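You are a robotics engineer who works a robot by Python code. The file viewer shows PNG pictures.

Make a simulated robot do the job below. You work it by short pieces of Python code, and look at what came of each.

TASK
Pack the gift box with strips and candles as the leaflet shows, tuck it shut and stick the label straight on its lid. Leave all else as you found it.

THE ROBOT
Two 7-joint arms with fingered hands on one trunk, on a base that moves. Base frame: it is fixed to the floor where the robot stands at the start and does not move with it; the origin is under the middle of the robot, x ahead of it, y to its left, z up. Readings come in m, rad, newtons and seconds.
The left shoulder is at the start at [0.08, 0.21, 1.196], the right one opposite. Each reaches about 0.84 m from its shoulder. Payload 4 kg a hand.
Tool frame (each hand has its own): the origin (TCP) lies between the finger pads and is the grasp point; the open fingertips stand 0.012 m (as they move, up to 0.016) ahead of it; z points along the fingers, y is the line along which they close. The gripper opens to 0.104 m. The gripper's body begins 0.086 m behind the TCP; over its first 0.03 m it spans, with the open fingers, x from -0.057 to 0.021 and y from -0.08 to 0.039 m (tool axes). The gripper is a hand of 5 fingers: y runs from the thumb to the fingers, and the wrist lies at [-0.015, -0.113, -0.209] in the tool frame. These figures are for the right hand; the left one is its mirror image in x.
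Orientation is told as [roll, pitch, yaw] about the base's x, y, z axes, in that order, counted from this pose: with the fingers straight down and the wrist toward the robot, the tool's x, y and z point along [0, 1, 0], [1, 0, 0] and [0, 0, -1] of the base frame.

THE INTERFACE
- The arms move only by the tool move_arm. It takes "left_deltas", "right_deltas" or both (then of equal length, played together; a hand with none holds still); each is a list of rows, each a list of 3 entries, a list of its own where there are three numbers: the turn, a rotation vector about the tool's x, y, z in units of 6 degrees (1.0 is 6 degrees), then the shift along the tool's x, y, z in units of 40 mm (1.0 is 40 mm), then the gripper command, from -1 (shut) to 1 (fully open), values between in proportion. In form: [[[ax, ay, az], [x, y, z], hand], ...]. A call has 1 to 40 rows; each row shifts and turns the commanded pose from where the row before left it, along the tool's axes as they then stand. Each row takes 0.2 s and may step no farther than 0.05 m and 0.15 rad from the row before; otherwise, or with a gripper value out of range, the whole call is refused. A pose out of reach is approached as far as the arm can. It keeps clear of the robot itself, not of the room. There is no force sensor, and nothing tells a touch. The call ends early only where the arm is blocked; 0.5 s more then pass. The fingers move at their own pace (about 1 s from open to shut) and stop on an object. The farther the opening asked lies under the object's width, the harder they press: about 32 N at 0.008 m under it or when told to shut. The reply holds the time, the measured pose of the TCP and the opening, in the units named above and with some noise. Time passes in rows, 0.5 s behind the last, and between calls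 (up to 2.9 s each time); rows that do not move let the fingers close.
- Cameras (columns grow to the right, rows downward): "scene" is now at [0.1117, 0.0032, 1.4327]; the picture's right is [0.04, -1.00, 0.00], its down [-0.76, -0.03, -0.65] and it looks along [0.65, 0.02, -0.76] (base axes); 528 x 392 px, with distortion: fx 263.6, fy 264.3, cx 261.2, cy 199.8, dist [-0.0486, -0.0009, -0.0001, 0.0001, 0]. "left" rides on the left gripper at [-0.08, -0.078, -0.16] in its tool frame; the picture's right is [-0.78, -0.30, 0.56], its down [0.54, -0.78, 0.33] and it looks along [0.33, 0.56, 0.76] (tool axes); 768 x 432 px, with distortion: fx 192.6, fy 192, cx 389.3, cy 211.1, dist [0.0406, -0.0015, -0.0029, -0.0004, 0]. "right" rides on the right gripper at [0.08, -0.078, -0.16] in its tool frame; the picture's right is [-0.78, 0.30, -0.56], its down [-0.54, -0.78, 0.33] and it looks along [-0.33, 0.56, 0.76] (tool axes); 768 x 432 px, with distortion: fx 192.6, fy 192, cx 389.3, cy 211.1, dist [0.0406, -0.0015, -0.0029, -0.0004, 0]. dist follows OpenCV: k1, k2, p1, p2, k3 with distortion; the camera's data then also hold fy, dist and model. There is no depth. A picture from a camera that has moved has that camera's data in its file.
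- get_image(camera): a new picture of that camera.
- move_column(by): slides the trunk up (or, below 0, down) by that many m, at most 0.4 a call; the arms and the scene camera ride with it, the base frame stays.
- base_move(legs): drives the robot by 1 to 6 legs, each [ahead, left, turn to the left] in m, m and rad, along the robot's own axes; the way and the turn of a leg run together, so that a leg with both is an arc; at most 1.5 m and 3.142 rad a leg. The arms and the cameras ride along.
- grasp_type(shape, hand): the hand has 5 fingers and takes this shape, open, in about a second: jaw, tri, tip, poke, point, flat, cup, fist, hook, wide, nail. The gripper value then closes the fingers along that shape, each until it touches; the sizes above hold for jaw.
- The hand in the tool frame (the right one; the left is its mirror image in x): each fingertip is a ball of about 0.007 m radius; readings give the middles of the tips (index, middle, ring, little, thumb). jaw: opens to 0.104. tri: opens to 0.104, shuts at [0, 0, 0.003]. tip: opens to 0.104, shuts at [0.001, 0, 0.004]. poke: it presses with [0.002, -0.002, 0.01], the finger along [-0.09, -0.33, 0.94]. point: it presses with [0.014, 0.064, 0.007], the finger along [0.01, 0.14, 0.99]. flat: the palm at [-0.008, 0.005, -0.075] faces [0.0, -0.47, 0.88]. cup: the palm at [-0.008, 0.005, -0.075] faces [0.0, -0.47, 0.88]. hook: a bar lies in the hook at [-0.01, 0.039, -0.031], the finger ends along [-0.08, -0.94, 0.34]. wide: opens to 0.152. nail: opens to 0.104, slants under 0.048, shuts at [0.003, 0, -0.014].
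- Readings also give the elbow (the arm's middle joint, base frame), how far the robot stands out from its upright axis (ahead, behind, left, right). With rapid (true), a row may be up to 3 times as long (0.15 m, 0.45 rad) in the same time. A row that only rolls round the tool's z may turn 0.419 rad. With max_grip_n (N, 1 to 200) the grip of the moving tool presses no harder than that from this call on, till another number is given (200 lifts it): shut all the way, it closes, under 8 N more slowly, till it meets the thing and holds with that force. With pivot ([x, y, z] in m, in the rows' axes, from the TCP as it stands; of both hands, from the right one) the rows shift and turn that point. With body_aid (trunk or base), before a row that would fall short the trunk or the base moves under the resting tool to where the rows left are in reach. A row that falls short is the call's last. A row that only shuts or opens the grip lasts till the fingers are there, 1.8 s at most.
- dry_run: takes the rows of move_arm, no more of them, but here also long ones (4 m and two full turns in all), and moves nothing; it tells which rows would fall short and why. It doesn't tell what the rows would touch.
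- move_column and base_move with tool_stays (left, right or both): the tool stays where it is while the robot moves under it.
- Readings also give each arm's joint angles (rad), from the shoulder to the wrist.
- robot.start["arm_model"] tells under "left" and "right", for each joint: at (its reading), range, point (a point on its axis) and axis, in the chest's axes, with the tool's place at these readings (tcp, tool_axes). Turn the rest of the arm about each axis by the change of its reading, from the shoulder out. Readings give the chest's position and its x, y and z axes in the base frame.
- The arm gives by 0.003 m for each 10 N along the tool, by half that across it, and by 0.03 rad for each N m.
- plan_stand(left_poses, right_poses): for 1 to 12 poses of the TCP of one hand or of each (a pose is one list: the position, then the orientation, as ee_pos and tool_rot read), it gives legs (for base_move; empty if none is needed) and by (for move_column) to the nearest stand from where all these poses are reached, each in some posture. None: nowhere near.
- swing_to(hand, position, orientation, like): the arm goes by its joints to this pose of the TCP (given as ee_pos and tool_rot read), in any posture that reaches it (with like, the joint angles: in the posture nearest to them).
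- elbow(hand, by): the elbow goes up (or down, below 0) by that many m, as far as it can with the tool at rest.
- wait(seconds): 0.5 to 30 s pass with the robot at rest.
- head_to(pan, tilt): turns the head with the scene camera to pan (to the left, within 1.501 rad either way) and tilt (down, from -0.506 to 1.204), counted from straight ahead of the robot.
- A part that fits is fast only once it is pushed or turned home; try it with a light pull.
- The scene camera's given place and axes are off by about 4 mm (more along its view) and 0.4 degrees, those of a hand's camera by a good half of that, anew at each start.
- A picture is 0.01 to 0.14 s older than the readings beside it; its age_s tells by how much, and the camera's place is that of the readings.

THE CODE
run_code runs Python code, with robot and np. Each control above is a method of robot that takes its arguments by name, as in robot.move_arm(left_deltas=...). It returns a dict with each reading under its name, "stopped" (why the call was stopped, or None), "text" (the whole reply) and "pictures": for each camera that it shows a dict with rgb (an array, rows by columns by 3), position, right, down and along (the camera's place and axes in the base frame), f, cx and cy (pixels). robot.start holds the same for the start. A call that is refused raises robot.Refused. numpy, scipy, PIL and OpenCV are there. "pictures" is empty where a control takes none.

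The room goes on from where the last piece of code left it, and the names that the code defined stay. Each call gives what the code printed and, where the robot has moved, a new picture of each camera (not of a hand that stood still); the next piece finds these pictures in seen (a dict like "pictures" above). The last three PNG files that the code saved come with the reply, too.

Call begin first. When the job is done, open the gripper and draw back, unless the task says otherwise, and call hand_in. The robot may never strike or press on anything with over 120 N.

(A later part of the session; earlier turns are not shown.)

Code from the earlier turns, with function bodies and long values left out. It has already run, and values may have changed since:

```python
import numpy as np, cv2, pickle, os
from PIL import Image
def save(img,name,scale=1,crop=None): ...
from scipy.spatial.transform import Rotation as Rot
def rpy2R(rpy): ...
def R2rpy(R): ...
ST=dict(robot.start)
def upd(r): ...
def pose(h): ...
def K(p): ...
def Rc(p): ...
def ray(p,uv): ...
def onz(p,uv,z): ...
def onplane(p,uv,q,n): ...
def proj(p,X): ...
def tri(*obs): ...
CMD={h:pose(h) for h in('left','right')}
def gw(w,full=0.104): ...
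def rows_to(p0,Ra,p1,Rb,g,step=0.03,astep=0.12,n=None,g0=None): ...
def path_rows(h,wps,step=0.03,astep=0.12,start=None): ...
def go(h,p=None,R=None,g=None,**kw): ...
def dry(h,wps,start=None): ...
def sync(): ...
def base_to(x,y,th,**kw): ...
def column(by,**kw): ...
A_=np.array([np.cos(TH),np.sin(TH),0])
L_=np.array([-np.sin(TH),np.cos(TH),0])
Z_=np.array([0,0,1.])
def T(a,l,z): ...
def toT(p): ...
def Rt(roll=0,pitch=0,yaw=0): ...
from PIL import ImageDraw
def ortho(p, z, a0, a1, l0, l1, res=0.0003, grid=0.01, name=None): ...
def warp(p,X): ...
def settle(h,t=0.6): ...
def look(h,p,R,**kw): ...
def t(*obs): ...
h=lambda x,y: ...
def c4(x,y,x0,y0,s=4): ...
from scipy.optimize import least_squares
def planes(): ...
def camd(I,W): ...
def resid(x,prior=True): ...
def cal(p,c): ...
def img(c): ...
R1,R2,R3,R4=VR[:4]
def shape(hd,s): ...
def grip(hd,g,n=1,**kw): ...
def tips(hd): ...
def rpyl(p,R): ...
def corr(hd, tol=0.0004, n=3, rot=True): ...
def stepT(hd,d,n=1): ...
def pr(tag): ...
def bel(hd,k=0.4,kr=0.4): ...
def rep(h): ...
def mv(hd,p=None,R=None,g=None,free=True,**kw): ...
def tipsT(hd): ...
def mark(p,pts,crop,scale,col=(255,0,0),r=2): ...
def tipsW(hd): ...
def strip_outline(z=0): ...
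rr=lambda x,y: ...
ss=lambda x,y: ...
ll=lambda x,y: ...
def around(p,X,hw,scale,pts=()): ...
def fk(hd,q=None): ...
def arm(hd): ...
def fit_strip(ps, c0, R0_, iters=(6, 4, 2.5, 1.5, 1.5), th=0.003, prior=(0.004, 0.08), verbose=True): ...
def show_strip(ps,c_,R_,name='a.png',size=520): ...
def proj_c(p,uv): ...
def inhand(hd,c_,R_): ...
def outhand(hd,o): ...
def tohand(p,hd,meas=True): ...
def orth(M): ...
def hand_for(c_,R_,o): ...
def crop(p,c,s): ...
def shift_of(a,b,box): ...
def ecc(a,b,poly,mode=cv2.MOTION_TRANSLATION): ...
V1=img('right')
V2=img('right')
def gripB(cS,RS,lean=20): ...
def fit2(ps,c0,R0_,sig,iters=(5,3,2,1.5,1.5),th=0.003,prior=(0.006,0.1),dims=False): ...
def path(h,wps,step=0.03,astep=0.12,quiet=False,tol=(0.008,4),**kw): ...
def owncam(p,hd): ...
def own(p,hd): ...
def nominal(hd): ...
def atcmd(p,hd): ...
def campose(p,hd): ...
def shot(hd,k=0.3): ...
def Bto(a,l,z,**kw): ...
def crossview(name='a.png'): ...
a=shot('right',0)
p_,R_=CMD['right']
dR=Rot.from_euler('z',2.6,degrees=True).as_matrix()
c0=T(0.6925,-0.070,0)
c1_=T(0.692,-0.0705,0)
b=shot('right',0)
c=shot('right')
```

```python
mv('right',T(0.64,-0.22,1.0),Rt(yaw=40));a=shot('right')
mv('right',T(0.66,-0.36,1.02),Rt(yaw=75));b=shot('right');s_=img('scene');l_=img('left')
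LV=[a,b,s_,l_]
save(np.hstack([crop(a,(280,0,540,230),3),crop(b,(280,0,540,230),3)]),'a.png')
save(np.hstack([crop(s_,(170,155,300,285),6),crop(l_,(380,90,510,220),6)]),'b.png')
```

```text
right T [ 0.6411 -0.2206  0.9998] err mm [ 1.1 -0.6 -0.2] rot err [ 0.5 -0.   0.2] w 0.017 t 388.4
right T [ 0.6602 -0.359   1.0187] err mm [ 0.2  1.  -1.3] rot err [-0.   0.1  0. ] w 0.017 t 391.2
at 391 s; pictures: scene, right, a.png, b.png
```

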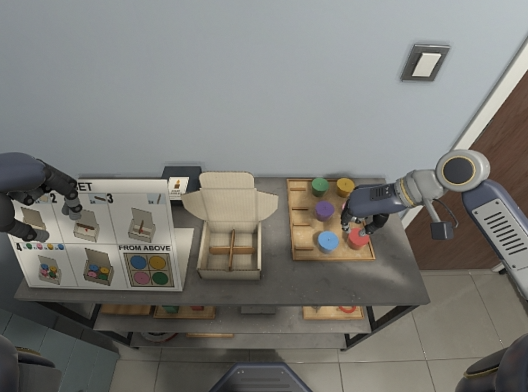

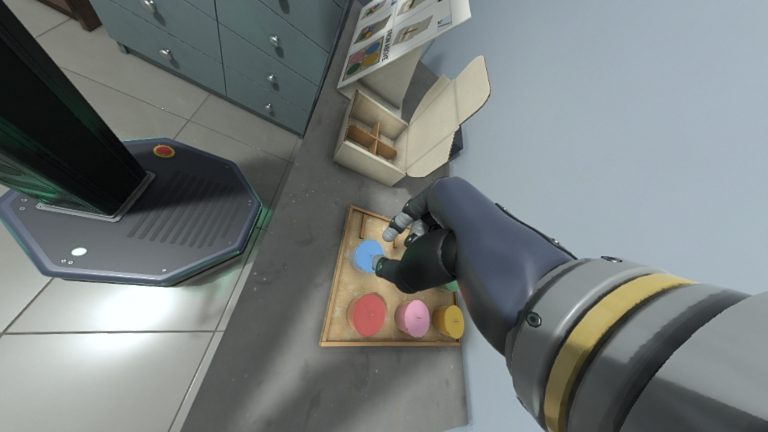

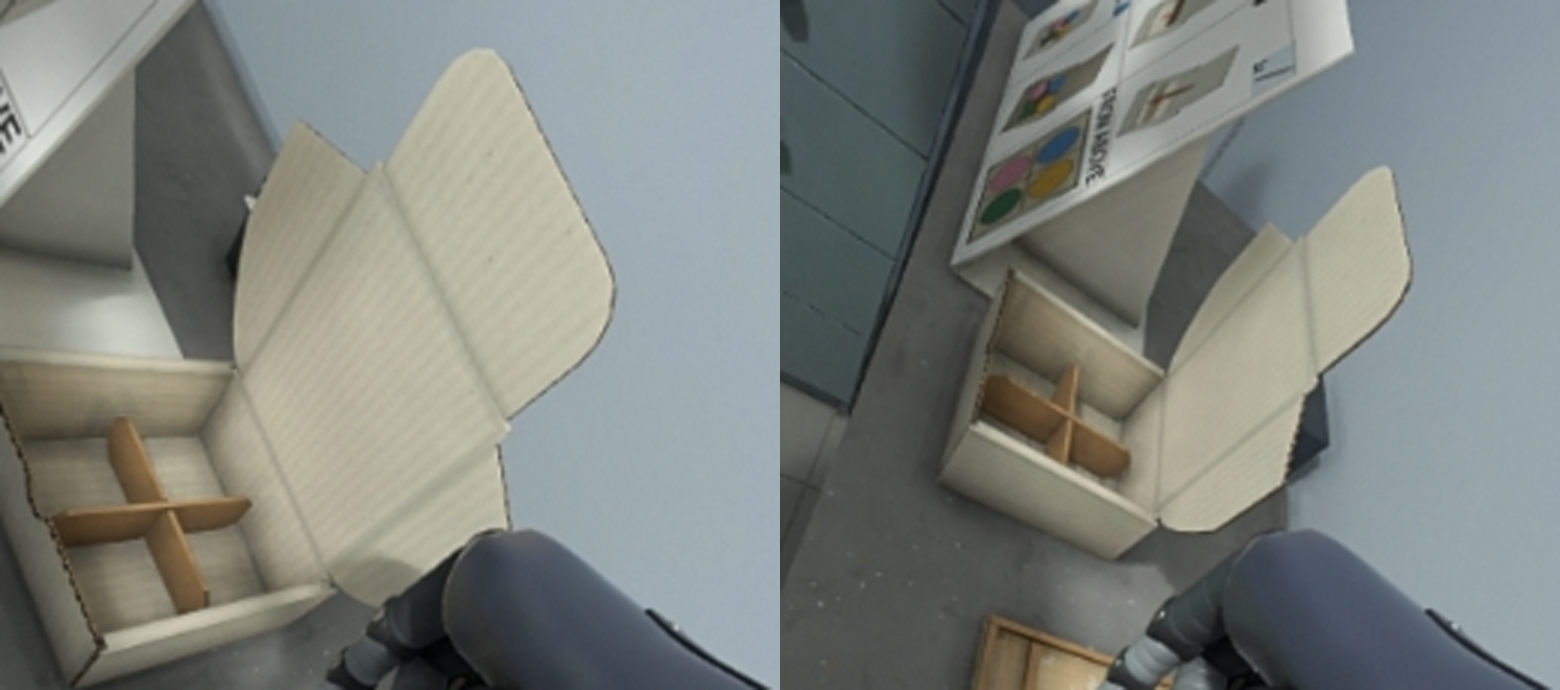

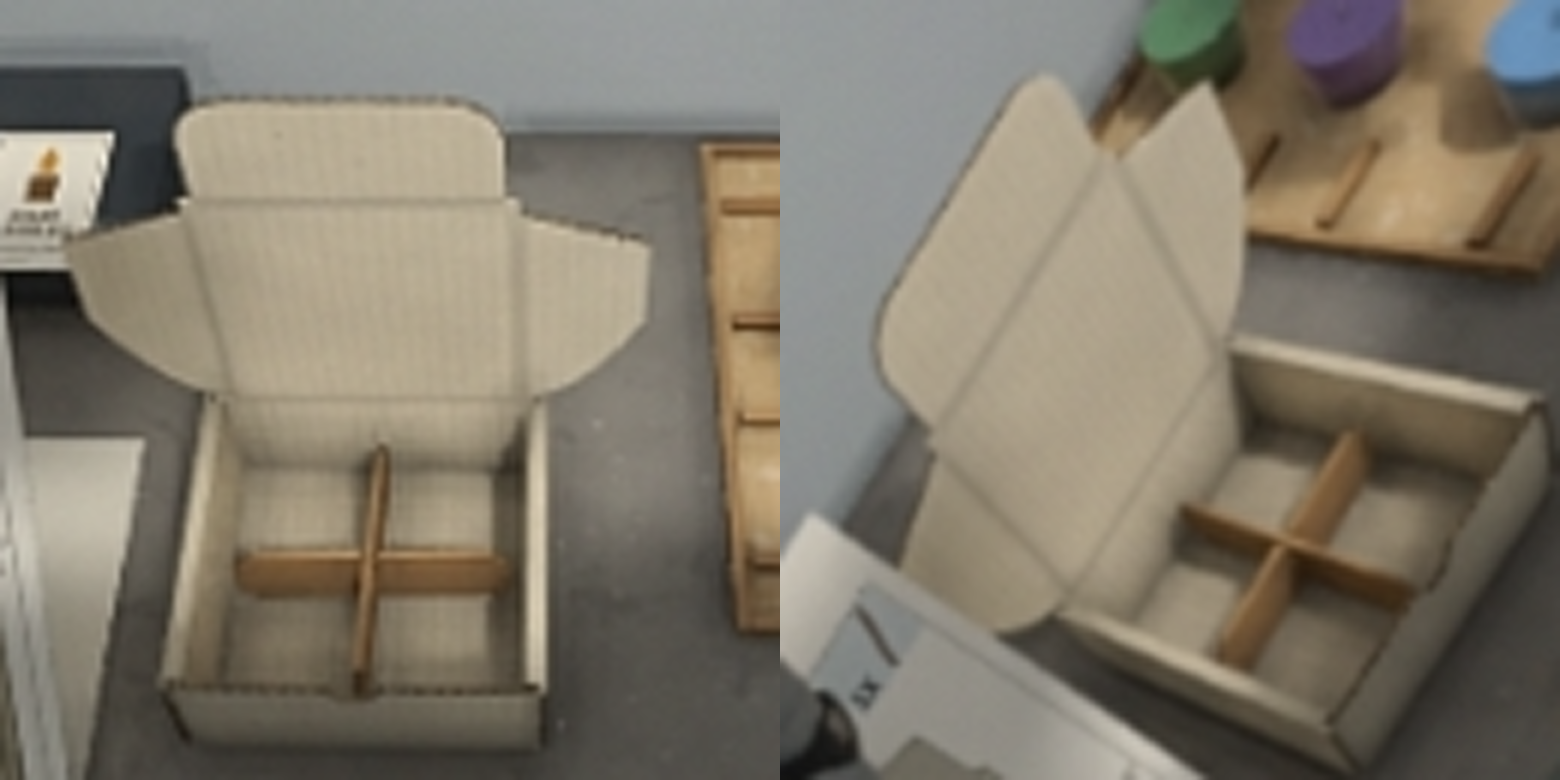

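```python
A=lambda x,y:(LV[0],c4(x,y,280,0,3));B=lambda x,y:(LV[1],c4(x-780,y,280,0,3));S=lambda x,y:(LV[2],c4(x,y,170,155,6));Lf=lambda x,y:(LV[3],c4(x-780,y,380,90,6))
pts=dict(lidTL=(A(381,161),B(1303,237),S(178,200),Lf(929,442)),lidTR=(A(511,430),B(1315,380),S(518,201),Lf(1118,152)),wingLtop=(A(301,119),B(1272,223),S(62,237)),wingRtop=(B(1284,483),S(650,244),Lf(1206,80)),wingR2=(B(1215,530),S(646,318),Lf(1243,160)),
 hingeR=(A(333,582),B(1160,520),S(541,396),Lf(1234,340)),hingeL=(A(236,370),B(1163,374),S(208,396),Lf(1065,606)),wingLroot=(A(366,172),B(1294,243),S(182,214),Lf(936,456)),wingRroot=(A(500,444),B(1305,396),S(522,215),Lf(1123,160)))
for k,v in pts.items(): print(k,*t(*v))
q0=tri(*pts['lidTL'])[0];q1=tri(*pts['lidTR'])[0];hq=T(0.761,-0.07,0.905);up=(q0+q1)/2-hq;up/=np.linalg.norm(up);print(toT(up),np.degrees(np.arctan2(up@A_,up[2])))
def planeview(p,o,ex,ey,xr,yr,res=0.0003,grid=0.01):
    xs=np.arange(xr[0],xr[1],res);ys=np.arange(yr[1],yr[0],-res);Xg,Yg=np.meshgrid(xs,ys)
    im=Image.fromarray(warp(p,o+Xg[...,None]*ex+Yg[...,None]*ey));d=ImageDraw.Draw(im,'RGBA')
    for y in np.arange(np.ceil(yr[0]/grid)*grid,yr[1],grid):
        v=(yr[1]-y)/res;d.line([(0,v),(im.width,v)],fill=(0,255,255,60));d.text((2,v-10),'%d'%round(y*1000),fill=(255,255,0,255))
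    for x in np.arange(np.ceil(xr[0]/grid)*grid,xr[1],grid):
        u=(x-xr[0])/res;d.line([(u,0),(u,im.height)],fill=(0,255,255,60));d.text((u+1,2),'%d'%round(x*1000),fill=(255,255,0,255))
    return np.array(im)
save(np.hstack([planeview(p,hq,-L_,up,(-0.14,0.14),(-0.01,0.21),0.00036) for p in (LV[0],LV[2])]),'a.png')
```

```text
lidTL [ 0.7638 -0.0028  1.0425] [0.0007, 0.0012, 0.0014, 0.0013]
lidTR [ 0.7602 -0.1377  1.0438] [0.0005, 0.0006, 0.0013, 0.0012]
wingLtop [0.7652 0.0517 1.0163] [0.0004, 0.0003, 0.0001]
wingRtop [ 0.7615 -0.1912  1.0178] [0.0001, 0.0003, 0.0004]
wingR2 [ 0.7607 -0.193   0.9676] [0.0019, 0.001, 0.0022]
hingeR [ 0.761  -0.1463  0.9048] [0.0015, 0.0017, 0.0004, 0.0019]
hingeL [0.7613 0.0062 0.9028] [0.0025, 0.0023, 0.0035, 0.0016]
wingLroot [ 0.7624 -0.0015  1.0357] [0.0005, 0.0005, 0.0008, 0.0013]
wingRroot [ 0.7621 -0.1395  1.0354] [0.0011, 0.0011, 0.0007, 0.0007]
[ 0.0072 -0.0017  1.    ] 0.4119336212397911
at 391 s; pictures: a.png
```

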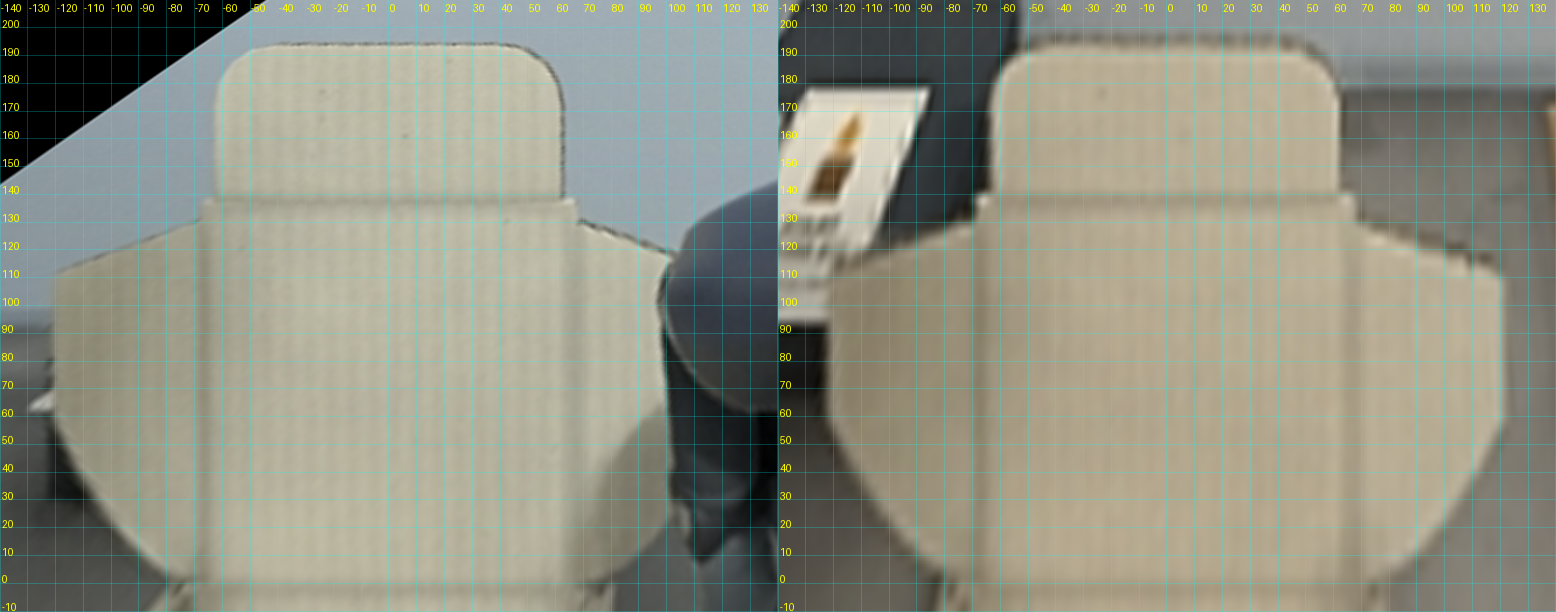

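```python
HUE=dict(green=(150,30),pink=(345,35),yellow=(85,18),blue=(265,30),purple=(310,20),red=(30,20))
def circle(p,c0,z,col,r0=0.0272,rad=0.006,fitz=False):
    lab=cv2.cvtColor(p['rgb'].astype(np.float32)/255,cv2.COLOR_RGB2Lab);c=np.array(c0,float);r=r0
    th=np.linspace(0,2*np.pi,120,endpoint=False);D=np.c_[np.cos(th),np.sin(th)]
    for rd in(rad,rad/2,0.002):
        ts=np.arange(-rd-0.002,rd+0.002,0.0002);Q=c[None,None]+D[:,None]*(r+ts)[None,:,None]
        W=Q[...,:1]*A_+Q[...,1:]*L_+z*Z_;uv=proj(p,W.reshape(-1,3)).reshape(len(th),-1,2).astype(np.float32)
        pf=cv2.remap(lab,uv[...,0],uv[...,1],cv2.INTER_LINEAR)
        inn=pf[:,:-20];hue=np.degrees(np.arctan2(inn[...,2],inn[...,1]));okc=(abs((hue-HUE[col][0]+180)%360-180)<HUE[col][1])&(np.hypot(inn[...,1],inn[...,2])>8)
        g=np.linalg.norm((pf[:,15:-5]-pf[:,5:-15])*[0.7,1,1],axis=2)*okc
        k=g.argmax(1);ok=(g.max(1)>5)&(k>0)&(k<g.shape[1]-1);E=c+D*(r+ts[10:-10][k])[:,None];E=E[ok]
        so=least_squares(lambda x:np.r_[(np.linalg.norm(E-x[:2],axis=1)-x[2])/0.0004,(x[2]-r0)/0.0004],np.r_[c,r],loss='cauchy',x_scale=1e-3);c,r=so.x[:2],so.x[2]
    print(col,'centre',c.round(4),'r',round(r,4),'n',ok.sum(),'med',round(np.median(abs(so.fun))*0.4,2));return c,r
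def Rl(yaw,lam): return Rt(yaw=yaw)@Rot.from_euler('y',-lam,degrees=True).as_matrix()
CAND=dict(blue=(0.714,-0.3375),green=(0.910,-0.344),pink=(0.818,-0.423),yellow=(0.910,-0.424))
def pick_candle(col,lam,yaw=0):
    c=np.array(CAND[col]);R=Rl(yaw,lam);off=-R[:,2]*0.0035
    mv('right',T(*c,0.96)+off,R,gw(0.070),step=0.025);a=shot('right');c1,_=circle(a,c,0.892,col)
    mv('right',T(*c1,0.92)+off,R,step=0.015);b=shot('right');c2,_=circle(b,c1,0.892,col)
    c=(c1+2*c2)/3
    mv('right',T(*c,0.886)+off,R,gw(0.066),step=0.01);d=shot('right');print(tipsT('right')[[0,4]])
    save(np.hstack([ortho(p,0.892,c[0]-0.06,c[0]+0.06,c[1]-0.06,c[1]+0.06,res=0.00024) for p in(a,b,d)]),'a.png')
    return c
mv('right',T(0.80,-0.36,1.0),Rt(yaw=10))
cg=pick_candle('green',0)
```

```text
right T [ 0.7986 -0.3591  1.0006] err mm [-1.4  0.9  0.6] rot err [-0.   0.2  0.2] w 0.017 t 394.3
right T [ 0.911  -0.3451  0.9633] err mm [ 1.  -1.1 -0.2] rot err [ 0.1 -0.1 -0. ] w 0.0698 t 396.4
green centre [ 0.9138 -0.3386] r 0.0275 n 119 med 0.2
right T [ 0.9158 -0.3382  0.9231] err mm [ 2.   0.4 -0.4] rot err [ 0.   0.1 -0. ] w 0.0698 t 398.3
green centre [ 0.9136 -0.3374] r 0.0271 n 119 med 0.2
right T [ 0.913  -0.3371  0.8898] err mm [-0.7  0.7  0.3] rot err [ 0.1  0.1 -0. ] w 0.0657 t 400.0
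[[ 0.9531 -0.3368  0.8864]
 [ 0.872  -0.3371  0.8867]]
at 400 s; pictures: scene, right, a.png
```

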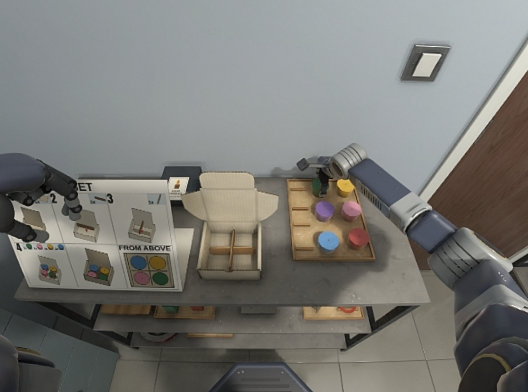

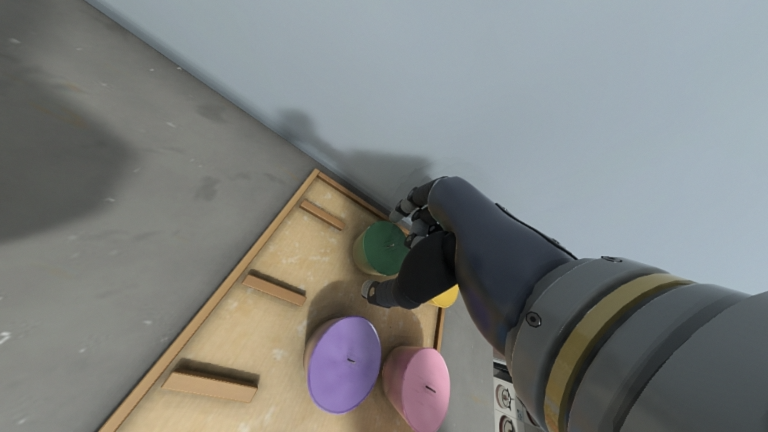

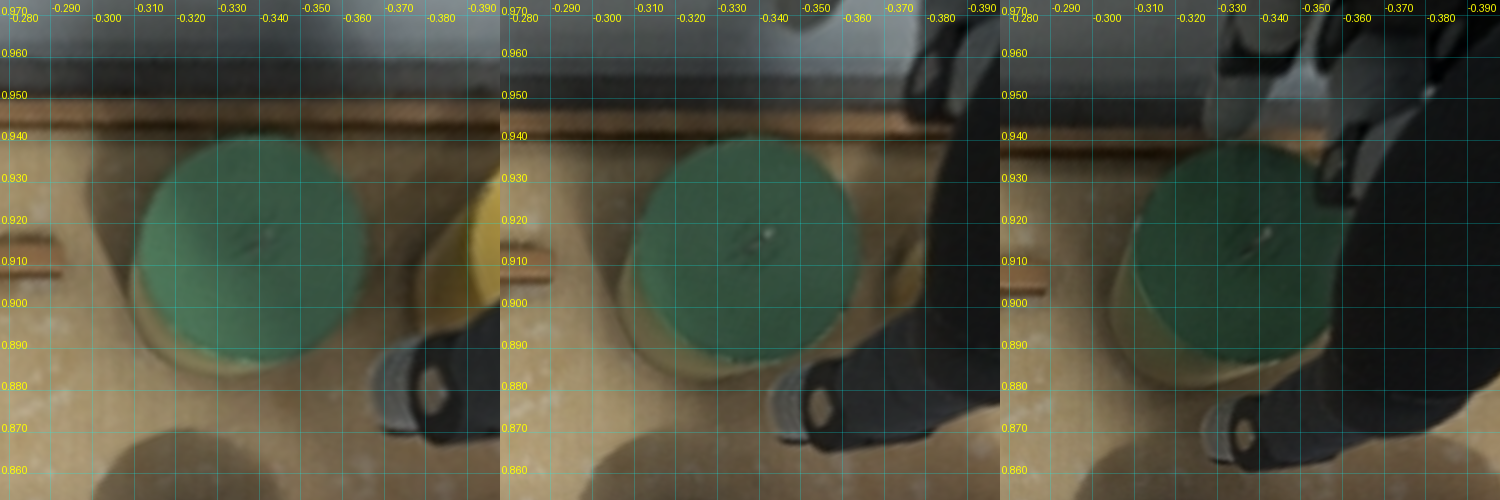

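```python
import io,contextlib
def qcircle(*a,**k):
    with contextlib.redirect_stdout(io.StringIO()): return circle(*a,**k)
d=shot('right');s_=img('scene')
for col,c0,vs in[('purple',(0.818,-0.341),[V1,V2,R2,R3,d,LV[2],LV[3]]),('blue',(0.714,-0.336),[V1,V2,R2,R3,R4,LV[0],LV[2],LV[3]]),('pink',(0.818,-0.421),[V1,d,LV[1],LV[0],LV[2],LV[3]])]:
    obs=[]
    for p in vs:
        try:
            c,r=qcircle(p,c0,0.889,col,rad=0.009);obs.append((p,tuple(proj(p,T(*c,0.889))[0])));print('  ',toT(p['position']).round(2),c.round(4),round(r,4))
        except Exception as e: print('  fail')
    print(col,*t(*obs))
```

```text
[ 0.7  -0.4   1.16] [ 0.8178 -0.3435] 0.0279
   [ 0.81 -0.36  1.1 ] [ 0.8204 -0.3422] 0.0277
   [ 0.74 -0.3   1.13] [ 0.8166 -0.3398] 0.0276
   [ 0.62 -0.28  1.13] [ 0.8165 -0.3394] 0.0277
   [ 0.84 -0.26  1.05] [ 0.8222 -0.3381] 0.0274
   [ 0.35 -0.15  1.52] [ 0.8164 -0.3383] 0.0282
   [0.44 0.11 1.38] [ 0.8176 -0.3371] 0.0282
purple [ 0.8208 -0.3413  0.8829] [0.001, 0.0005, 0.0022, 0.0007, 0.0009, 0.0011, 0.0014]
   [ 0.7  -0.4   1.16] [ 0.7126 -0.3378] 0.028
   [ 0.81 -0.36  1.1 ] [ 0.7154 -0.3363] 0.0278
   [ 0.74 -0.3   1.13] [ 0.7119 -0.3345] 0.0277
   [ 0.62 -0.28  1.13] [ 0.7117 -0.3337] 0.0278
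   [ 0.61 -0.33  1.16] [ 0.7119 -0.3358] 0.028
   [ 0.53 -0.21  1.16] [ 0.7092 -0.333 ] 0.0274
   [ 0.35 -0.15  1.52] [ 0.7101 -0.3332] 0.0286
   [0.44 0.11 1.38] [ 0.7115 -0.3328] 0.0284
blue [ 0.7129 -0.3355  0.8845] [0.0012, 0.0006, 0.0016, 0.001, 0.0008, 0.0007, 0.001, 0.0012]
   [ 0.7  -0.4   1.16] [ 0.8177 -0.4239] 0.0279
   [ 0.84 -0.26  1.05] [ 0.8221 -0.4173] 0.0272
   [ 0.56 -0.41  1.18] [ 0.8144 -0.4232] 0.028
   [ 0.53 -0.21  1.16] [ 0.8138 -0.4184] 0.0279
   [ 0.35 -0.15  1.52] [ 0.8133 -0.4228] 0.0272
   [0.44 0.11 1.38] [ 0.8187 -0.4202] 0.028
pink [ 0.8207 -0.4245  0.8824] [0.0002, 0.0009, 0.0012, 0.0009, 0.0027, 0.0026]
at 400 s; pictures: none, as the robot has not moved
```

```python
mv('right',T(0.90,-0.338,0.97),step=0.02)
mv('right',T(0.70,-0.30,1.0),Rt(yaw=45));shape('right','tri')
mv('right',T(0.675,-0.146,0.95),Rt(yaw=90),gw(0.028),step=0.02);a=shot('right')
mv('right',T(0.675,-0.146,0.898),step=0.01);b=shot('right');print(tipsT('right')[[0,1,4]])
save(np.hstack([ortho(p,0.905,0.59,0.80,-0.19,0.03,res=0.0004) for p in(a,b)]),'a.png')
```

```text
right T [ 0.8981 -0.3392  0.9721] err mm [-1.9 -1.2  2.1] rot err [ 0.1 -0.1  0. ] w 0.0657 t 402.0
right T [ 0.6995 -0.3013  1.0015] err mm [-0.5 -1.3  1.5] rot err [-0.2  0.2  0.1] w 0.0657 t 404.4
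right T [ 0.6738 -0.1446  0.9498] err mm [-1.2  1.4 -0.2] rot err [-0.1 -0.1  0. ] w 0.0298 t 408.2
right T [ 0.6745 -0.147   0.8984] err mm [-0.5 -1.   0.4] rot err [-0.1 -0.   0. ] w 0.0298 t 410.3
[[ 0.6665 -0.1256  0.8944]
 [ 0.684  -0.1257  0.8937]
 [ 0.6741 -0.1684  0.8952]]
at 410 s; pictures: scene, right, a.png
```

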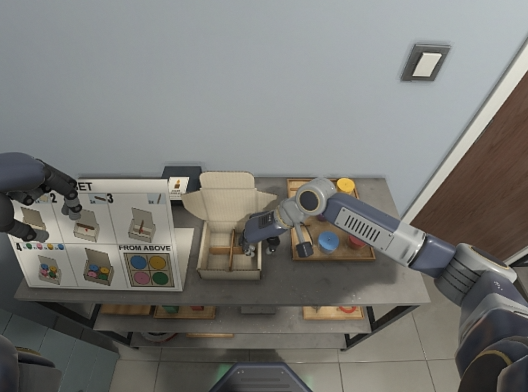

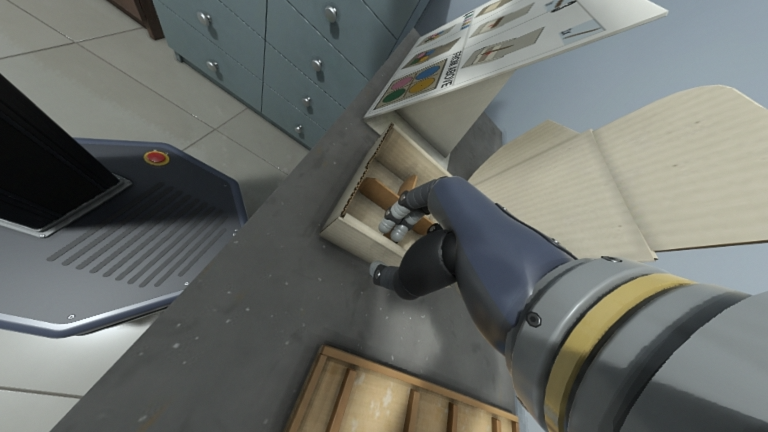

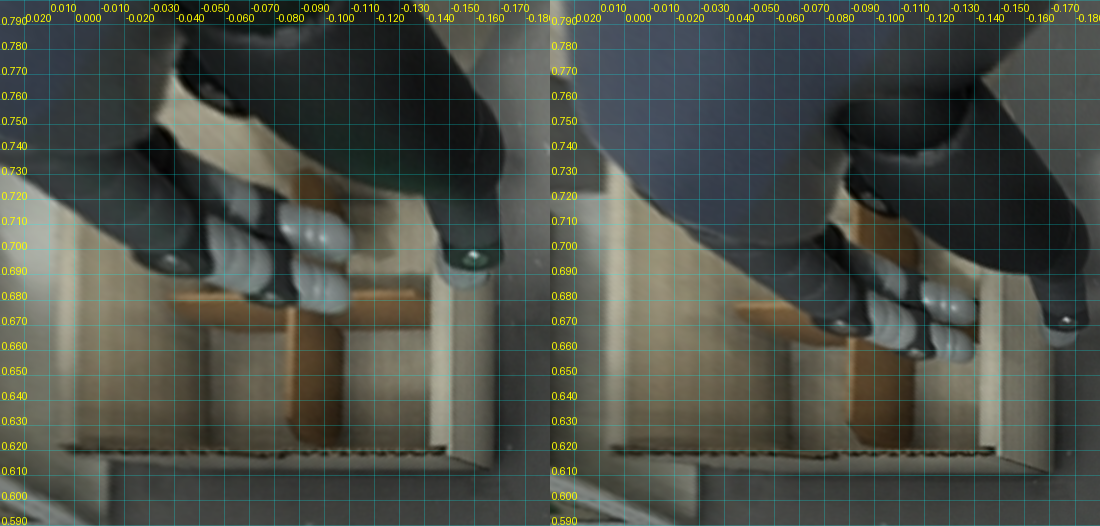

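```python
grip('right',gw(0.014),2);grip('right',gw(0.0),3,max_grip_n=8);rep('right');print(tipsT('right')[[0,1,4]])
mv('right',T(0.675,-0.188,0.8985),step=0.004,free=False)
grip('right',gw(0.028),3)
mv('right',T(0.675,-0.188,0.96),step=0.012)
mv('right',T(0.67,-0.19,0.99),Rt(yaw=20));a=shot('right')
mv('right',T(0.68,-0.28,1.0),Rt(yaw=70));b=shot('right');s_=img('scene')
save(np.hstack([ortho(p,0.905,0.59,0.80,-0.215,-0.015,res=0.0004) for p in(a,b,s_)]),'a.png')
save(np.hstack([ortho(p,0.8813,0.59,0.80,-0.215,-0.015,res=0.0004) for p in(a,b,s_)]),'b.png')
```

```text
right T [ 0.6745 -0.1469  0.8988] err mm [-0.2 -0.5  0.8] rot err [-0.  0. -0.] w 0.0093 t 413.2
[[ 0.6665 -0.1364  0.8953]
 [ 0.6829 -0.1357  0.895 ]
 [ 0.6745 -0.1569  0.8973]]
right T [ 0.6755 -0.1878  0.8979] err mm [ 0.5  0.2 -0.6] rot err [-0.  -0.1 -0. ] w 0.0089 t 416.2
right T [ 0.6755 -0.1884  0.96  ] err mm [ 0.5 -0.4  0. ] rot err [-0.  -0.1 -0. ] w 0.0267 t 420.4
right T [ 0.6696 -0.191   0.9899] err mm [-0.4 -1.  -0.1] rot err [0.1 0.1 0.1] w 0.0267 t 423.5
right T [ 0.6797 -0.279   0.9982] err mm [-0.3  1.  -1.8] rot err [-0.1  0.  -0.1] w 0.0267 t 426.7
at 427 s; pictures: scene, right, a.png, b.png
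```

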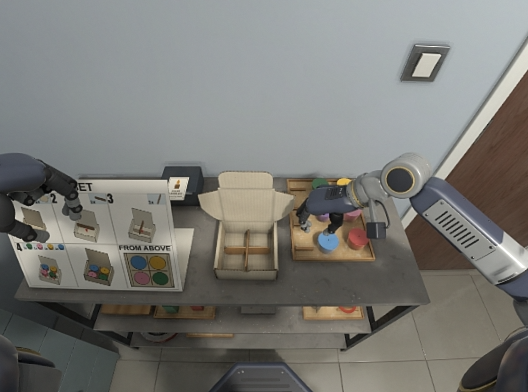

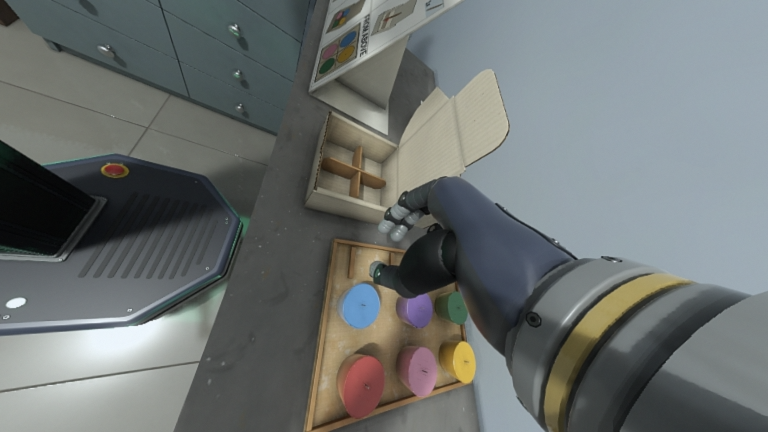

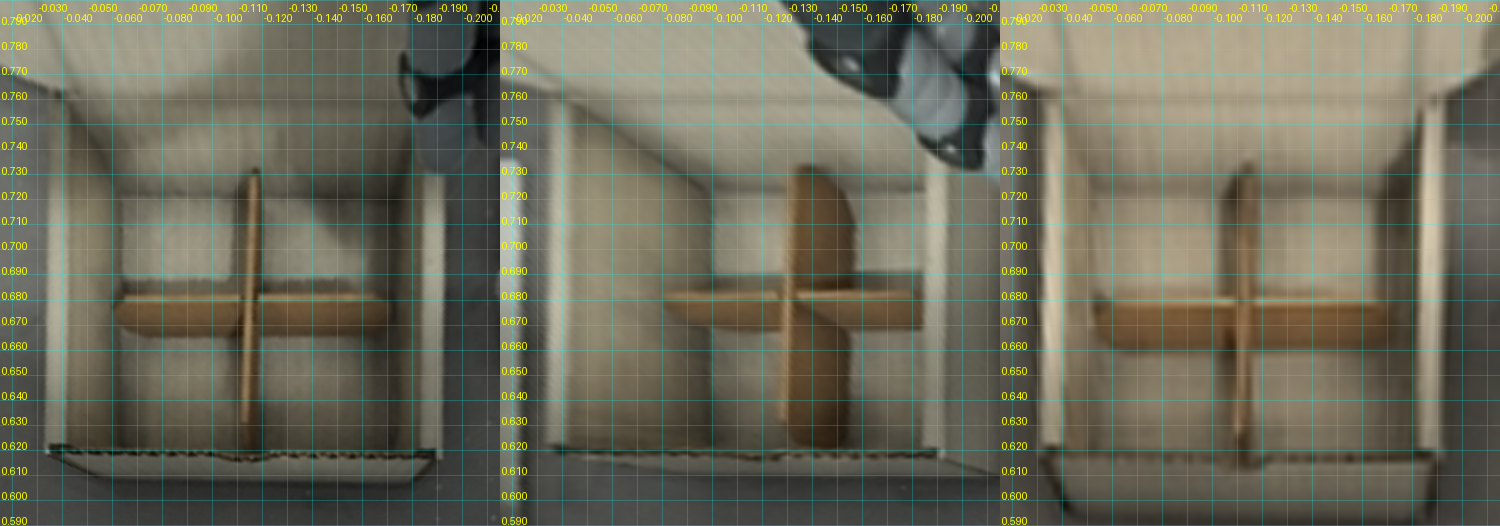

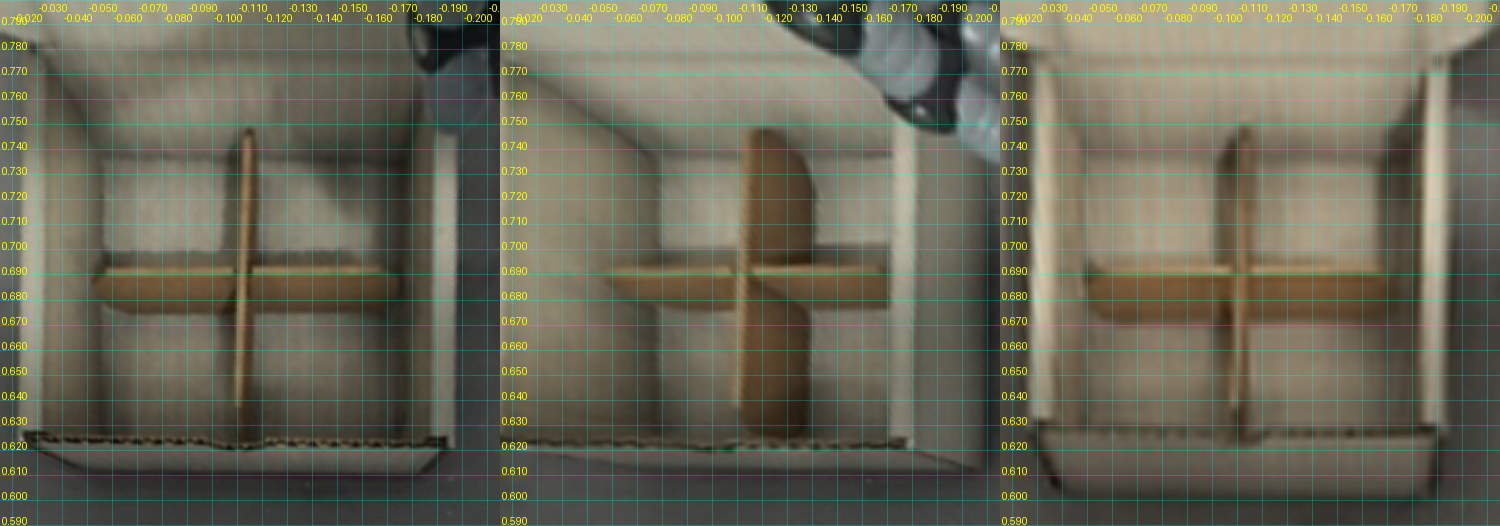

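```python
ZC=0.884
CAND=dict(blue=(0.7135,-0.336),green=(0.916,-0.341),pink=(0.820,-0.423),yellow=(0.915,-0.423))
def pick_candle(col,lam,yaw=0):
    c=np.array(CAND[col]);R=Rl(yaw,lam);off=-R[:,2]*0.0035
    mv('right',T(*c,1.0)+off,R,gw(0.072),step=0.025)
    mv('right',T(*c,0.95)+off,R,step=0.025);a=shot('right');c1,_=circle(a,c,ZC,col,r0=0.028)
    mv('right',T(*c1,0.91)+off,R,step=0.015);b=shot('right');c2,_=circle(b,c1,ZC,col,r0=0.028)
    c=(c1+2*c2)/3
    mv('right',T(*c,ZC-0.007)+off,R,gw(0.068),step=0.01);d=shot('right');print(tipsT('right')[[0,4]])
    save(np.hstack([ortho(p,ZC,c[0]-0.06,c[0]+0.06,c[1]-0.06,c[1]+0.06,res=0.00024) for p in(a,b,d)]),'a.png')
    return c
def close_candle(col,c):
    grip('right',gw(0.058),2);grip('right',gw(0.044),3,max_grip_n=10);rep('right');print(tips('right')[[0,4]])
    p0=CMD['right'][0].copy();e=shot('right',0);c0,_=circle(e,c,ZC,col,r0=0.028)
    mv('right',p0+Z_*0.05,step=0.008);f=shot('right',0);dz=CMD['right'][0][2]-p0[2]
    c1,_=circle(f,c0,ZC+dz,col,r0=0.028)
    p,R=CMD['right'];o=R.T@(T(*c1,ZC+dz)-p);print('top centre in hand',o*1000,ST['right_gripper_width'],tips('right')[[0,4]])
    save(np.hstack([ortho(q,z,c[0]-0.06,c[0]+0.06,c[1]-0.06,c[1]+0.06,res=0.00024) for q,z in((e,ZC),(f,ZC+dz))]),'b.png')
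    return o
shape('right','tip')
mv('right',T(0.72,-0.36,1.02),Rl(0,20))
cg=pick_candle('green',20)
```

```text
right T [ 0.7207 -0.3604  1.0212] err mm [ 0.7 -0.4  1.2] rot err [-0.1 -0.2  0. ] w 0.1037 t 430.8
right T [ 0.9164 -0.3395  1.0021] err mm [ 0.4  0.3 -1.2] rot err [-0.1 -0.2  0. ] w 0.072 t 433.4
right T [ 0.9157 -0.3395  0.9521] err mm [-0.3  0.3 -1.2] rot err [-0.1 -0.   0. ] w 0.072 t 434.7
green centre [ 0.9162 -0.3416] r 0.0285 n 119 med 0.22
right T [ 0.9167 -0.3396  0.9149] err mm [0.5 0.8 1.6] rot err [-0.1 -0.   0. ] w 0.072 t 436.8
green centre [ 0.9165 -0.3416] r 0.0282 n 115 med 0.3
right T [ 0.9156 -0.339   0.8808] err mm [-0.8  1.4  0.5] rot err [0.2 0.1 0. ] w 0.0677 t 438.6
[[ 0.9563 -0.3405  0.877 ]
 [ 0.8748 -0.3402  0.8784]]
at 439 s; pictures: scene, right, a.png
```

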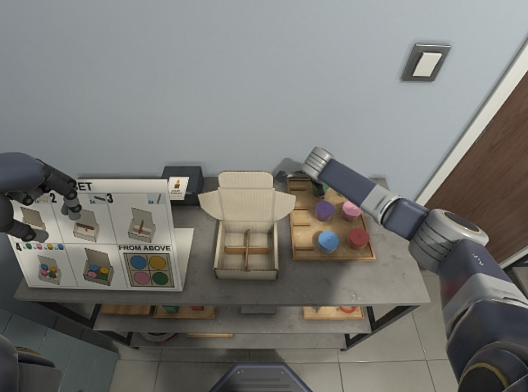

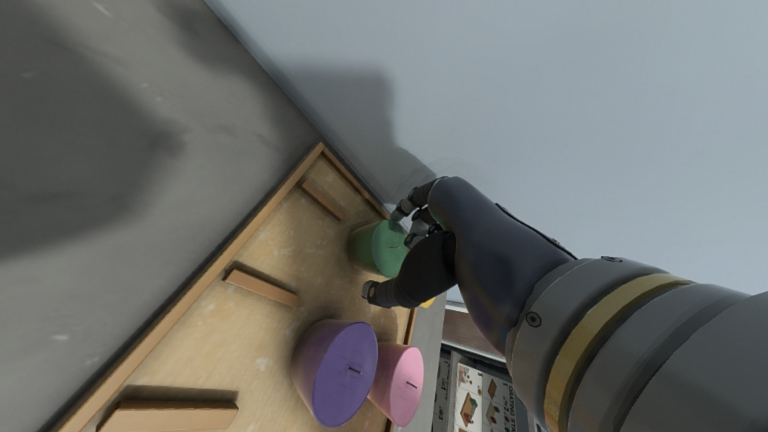

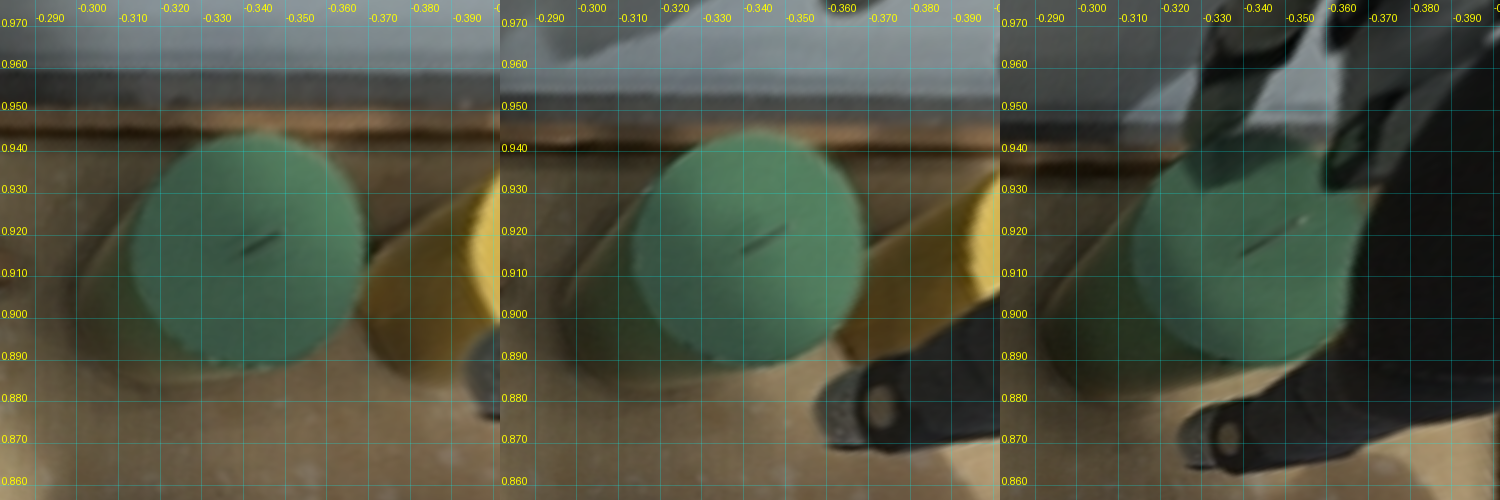

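```python
og=close_candle('green',cg)
```

```text
right T [ 0.9156 -0.339   0.8806] err mm [-0.6  1.   0.1] rot err [0.1 0.1 0.1] w 0.0494 t 441.1
[[ 0.0004  0.0308  0.0042]
 [-0.0006 -0.033   0.0026]]
green centre [ 0.9166 -0.3411] r 0.0279 n 75 med 0.66
right T [ 0.9148 -0.341   0.9314] err mm [-1.5 -0.9  0.9] rot err [0.1 0.1 0.1] w 0.0492 t 443.5
green centre [ 0.9161 -0.3417] r 0.0277 n 77 med 0.55
top centre in hand [-2.433   0.4132 -2.8475] 0.0492 [[ 0.0004  0.0308  0.0042]
 [-0.0006 -0.033   0.0026]]
at 444 s; pictures: scene, right, b.png
```

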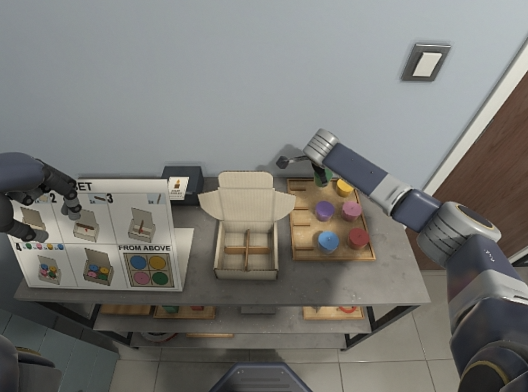

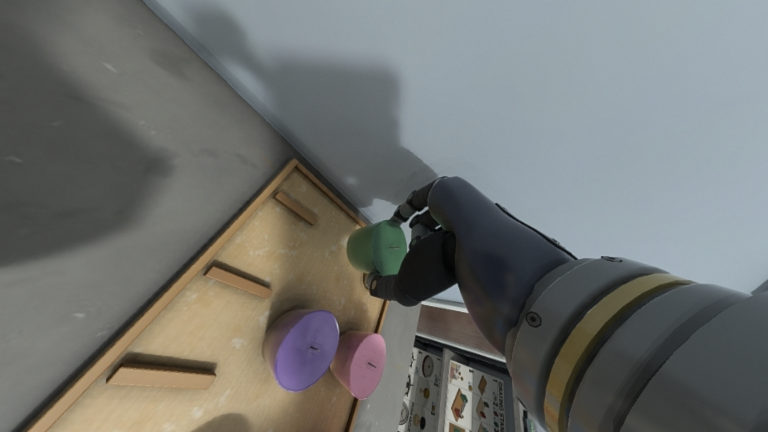

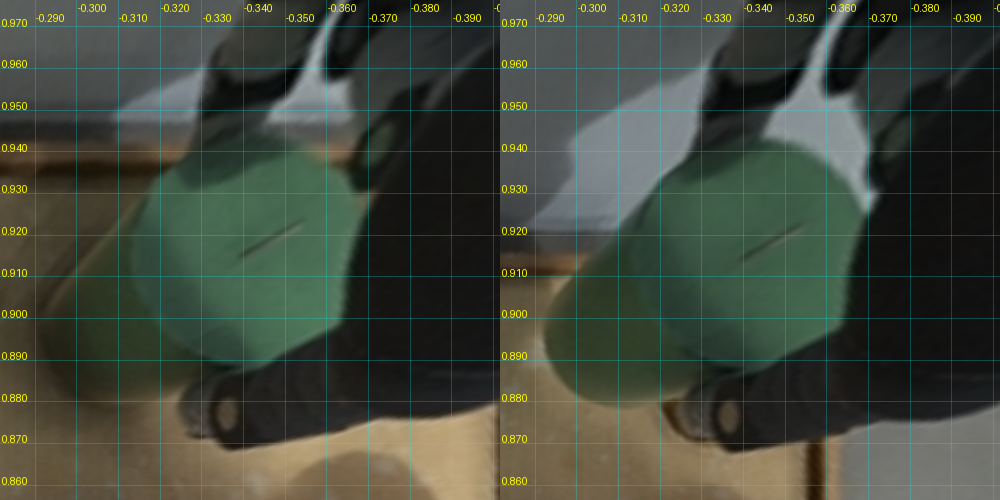

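```python
def cto(o,a,l,ztop,R,**kw): return mv('right',T(a,l,ztop)-R@o,R,**kw)
def boxview(ps,z=0.8813,name='a.png',res=0.00036): save(np.hstack([ortho(p,z,0.60,0.78,-0.205,-0.025,res=res) for p in ps]),name)
R_=CMD['right'][1]
mv('right',T(0.88,-0.36,1.04),R_,step=0.02)
mv('right',T(0.66,-0.33,1.04),R_,step=0.025)
Rg=Rl(-45,20);dry('right',[(T(0.655,-0.16,1.0),Rg),(T(0.658,-0.144,0.88),Rg)])
cto(og,0.655,-0.18,1.0,Rg,step=0.02,astep=0.08)
cto(og,0.658,-0.144,0.955,Rg,step=0.012);arm('right')
a=shot('right');l_=img('left');s_=img('scene');boxview([a,l_,s_])
c,_=circle(a,(0.658,-0.144),0.955,'green',r0=0.028)
```

```text
right T [ 0.8793 -0.3586  1.0388] err mm [-0.7  1.4 -1.2] rot err [0.1 0.  0. ] w 0.049 t 445.6
right T [ 0.6599 -0.3305  1.0413] err mm [-0.1 -0.5  1.3] rot err [0.1 0.  0. ] w 0.0489 t 448.5
9 every row is in reach
right fingertips at the last pose, as now bent (base frame): [[0.699, -0.015, 0.876], [0.679, 0.014, 0.938], [0.669, 0.004, 0.949], [0.663, -0.003, 0.959], [0.646, 0.019, 0.877]]
right T [ 0.6573 -0.1775  0.9958] err mm [ 1.6  1.3 -0.7] rot err [ 0.   0.2 -0.3] w 0.049 t 451.5
right T [ 0.6589 -0.1429  0.9516] err mm [ 0.3 -0.1  0.1] rot err [ 0.   0.2 -0.3] w 0.049 t 453.5
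right q [-0.25, 1.496, -1.946, 1.248, 1.333, -1.855, 2.189] elbow [ 0.619 -0.3    1.267] j6 [ 0.618 -0.022  1.154] j7 [ 0.634 -0.065  1.102]
green centre [ 0.6594 -0.1425] r 0.0279 n 89 med 0.45
at 453 s; pictures: scene, right, a.png
```

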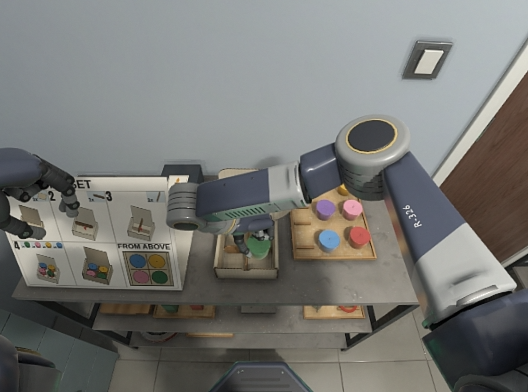

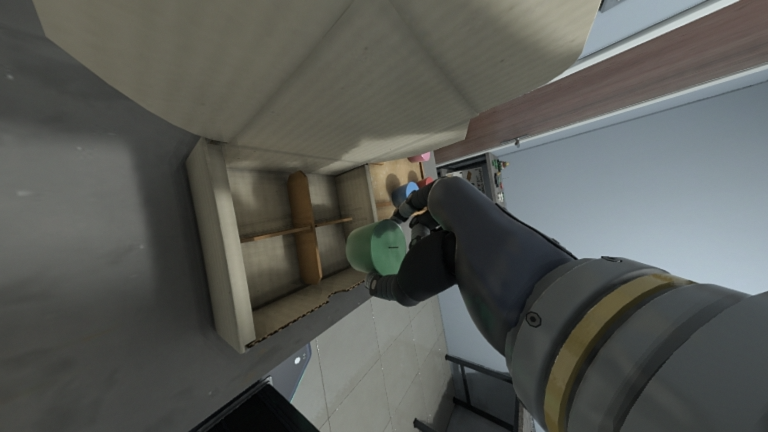

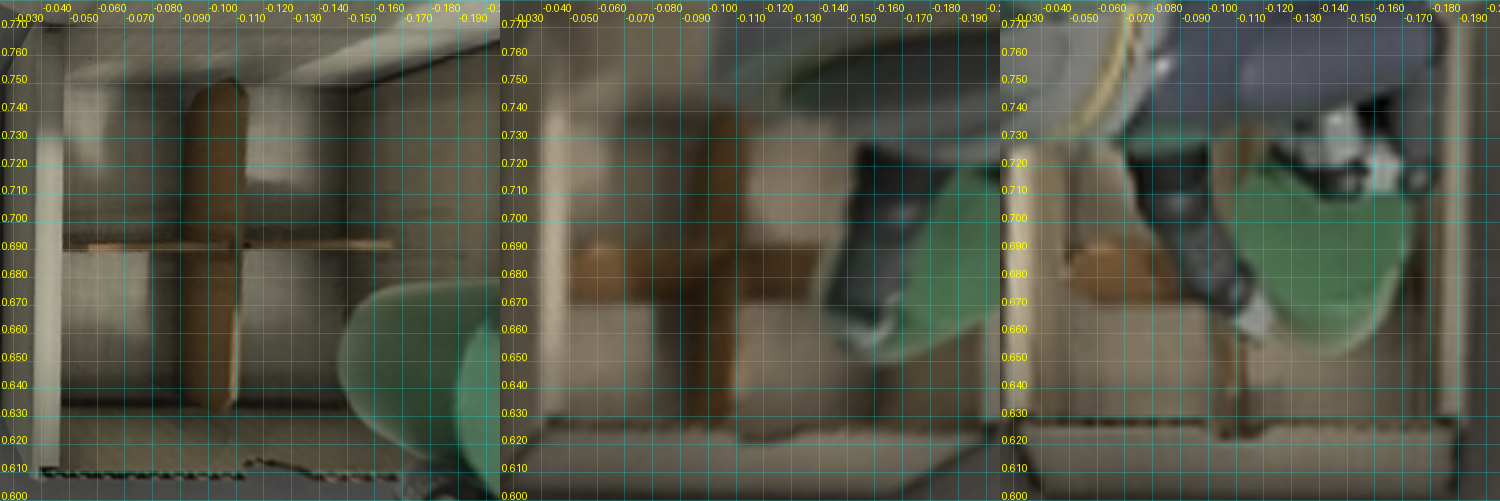

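```python
ims=[]
for z in(0.918,0.895,0.8835):
    cto(og,0.6575,-0.1448,z,Rg,step=0.005,free=z>0.9);a=shot('right',0);ims.append(a);print(tips('right')[[0,4]].ravel()*1000)
boxview(ims);save(np.hstack([crop(p,(220,140,460,340),2.2) for p in ims]),'b.png')
```

```text
right T [ 0.6567 -0.1441  0.9153] err mm [-1.5 -0.6  0.8] rot err [-0.1  0.1  0.2] w 0.049 t 455.8
[  0.4  30.8   4.2   1.1 -32.8   3.3]
right T [ 0.6587 -0.144   0.8926] err mm [ 0.5 -0.4  1.1] rot err [-0.3 -0.3  0.1] w 0.049 t 457.8
[  0.4  30.8   4.2   1.1 -32.8   3.3]
right T [ 0.658  -0.1428  0.8796] err mm [-0.1  0.8 -0.4] rot err [-0.3 -0.3  0.1] w 0.049 t 459.1
[  0.4  30.8   4.2   1.1 -32.8   3.3]
at 459 s; pictures: scene, right, a.png, b.png
```

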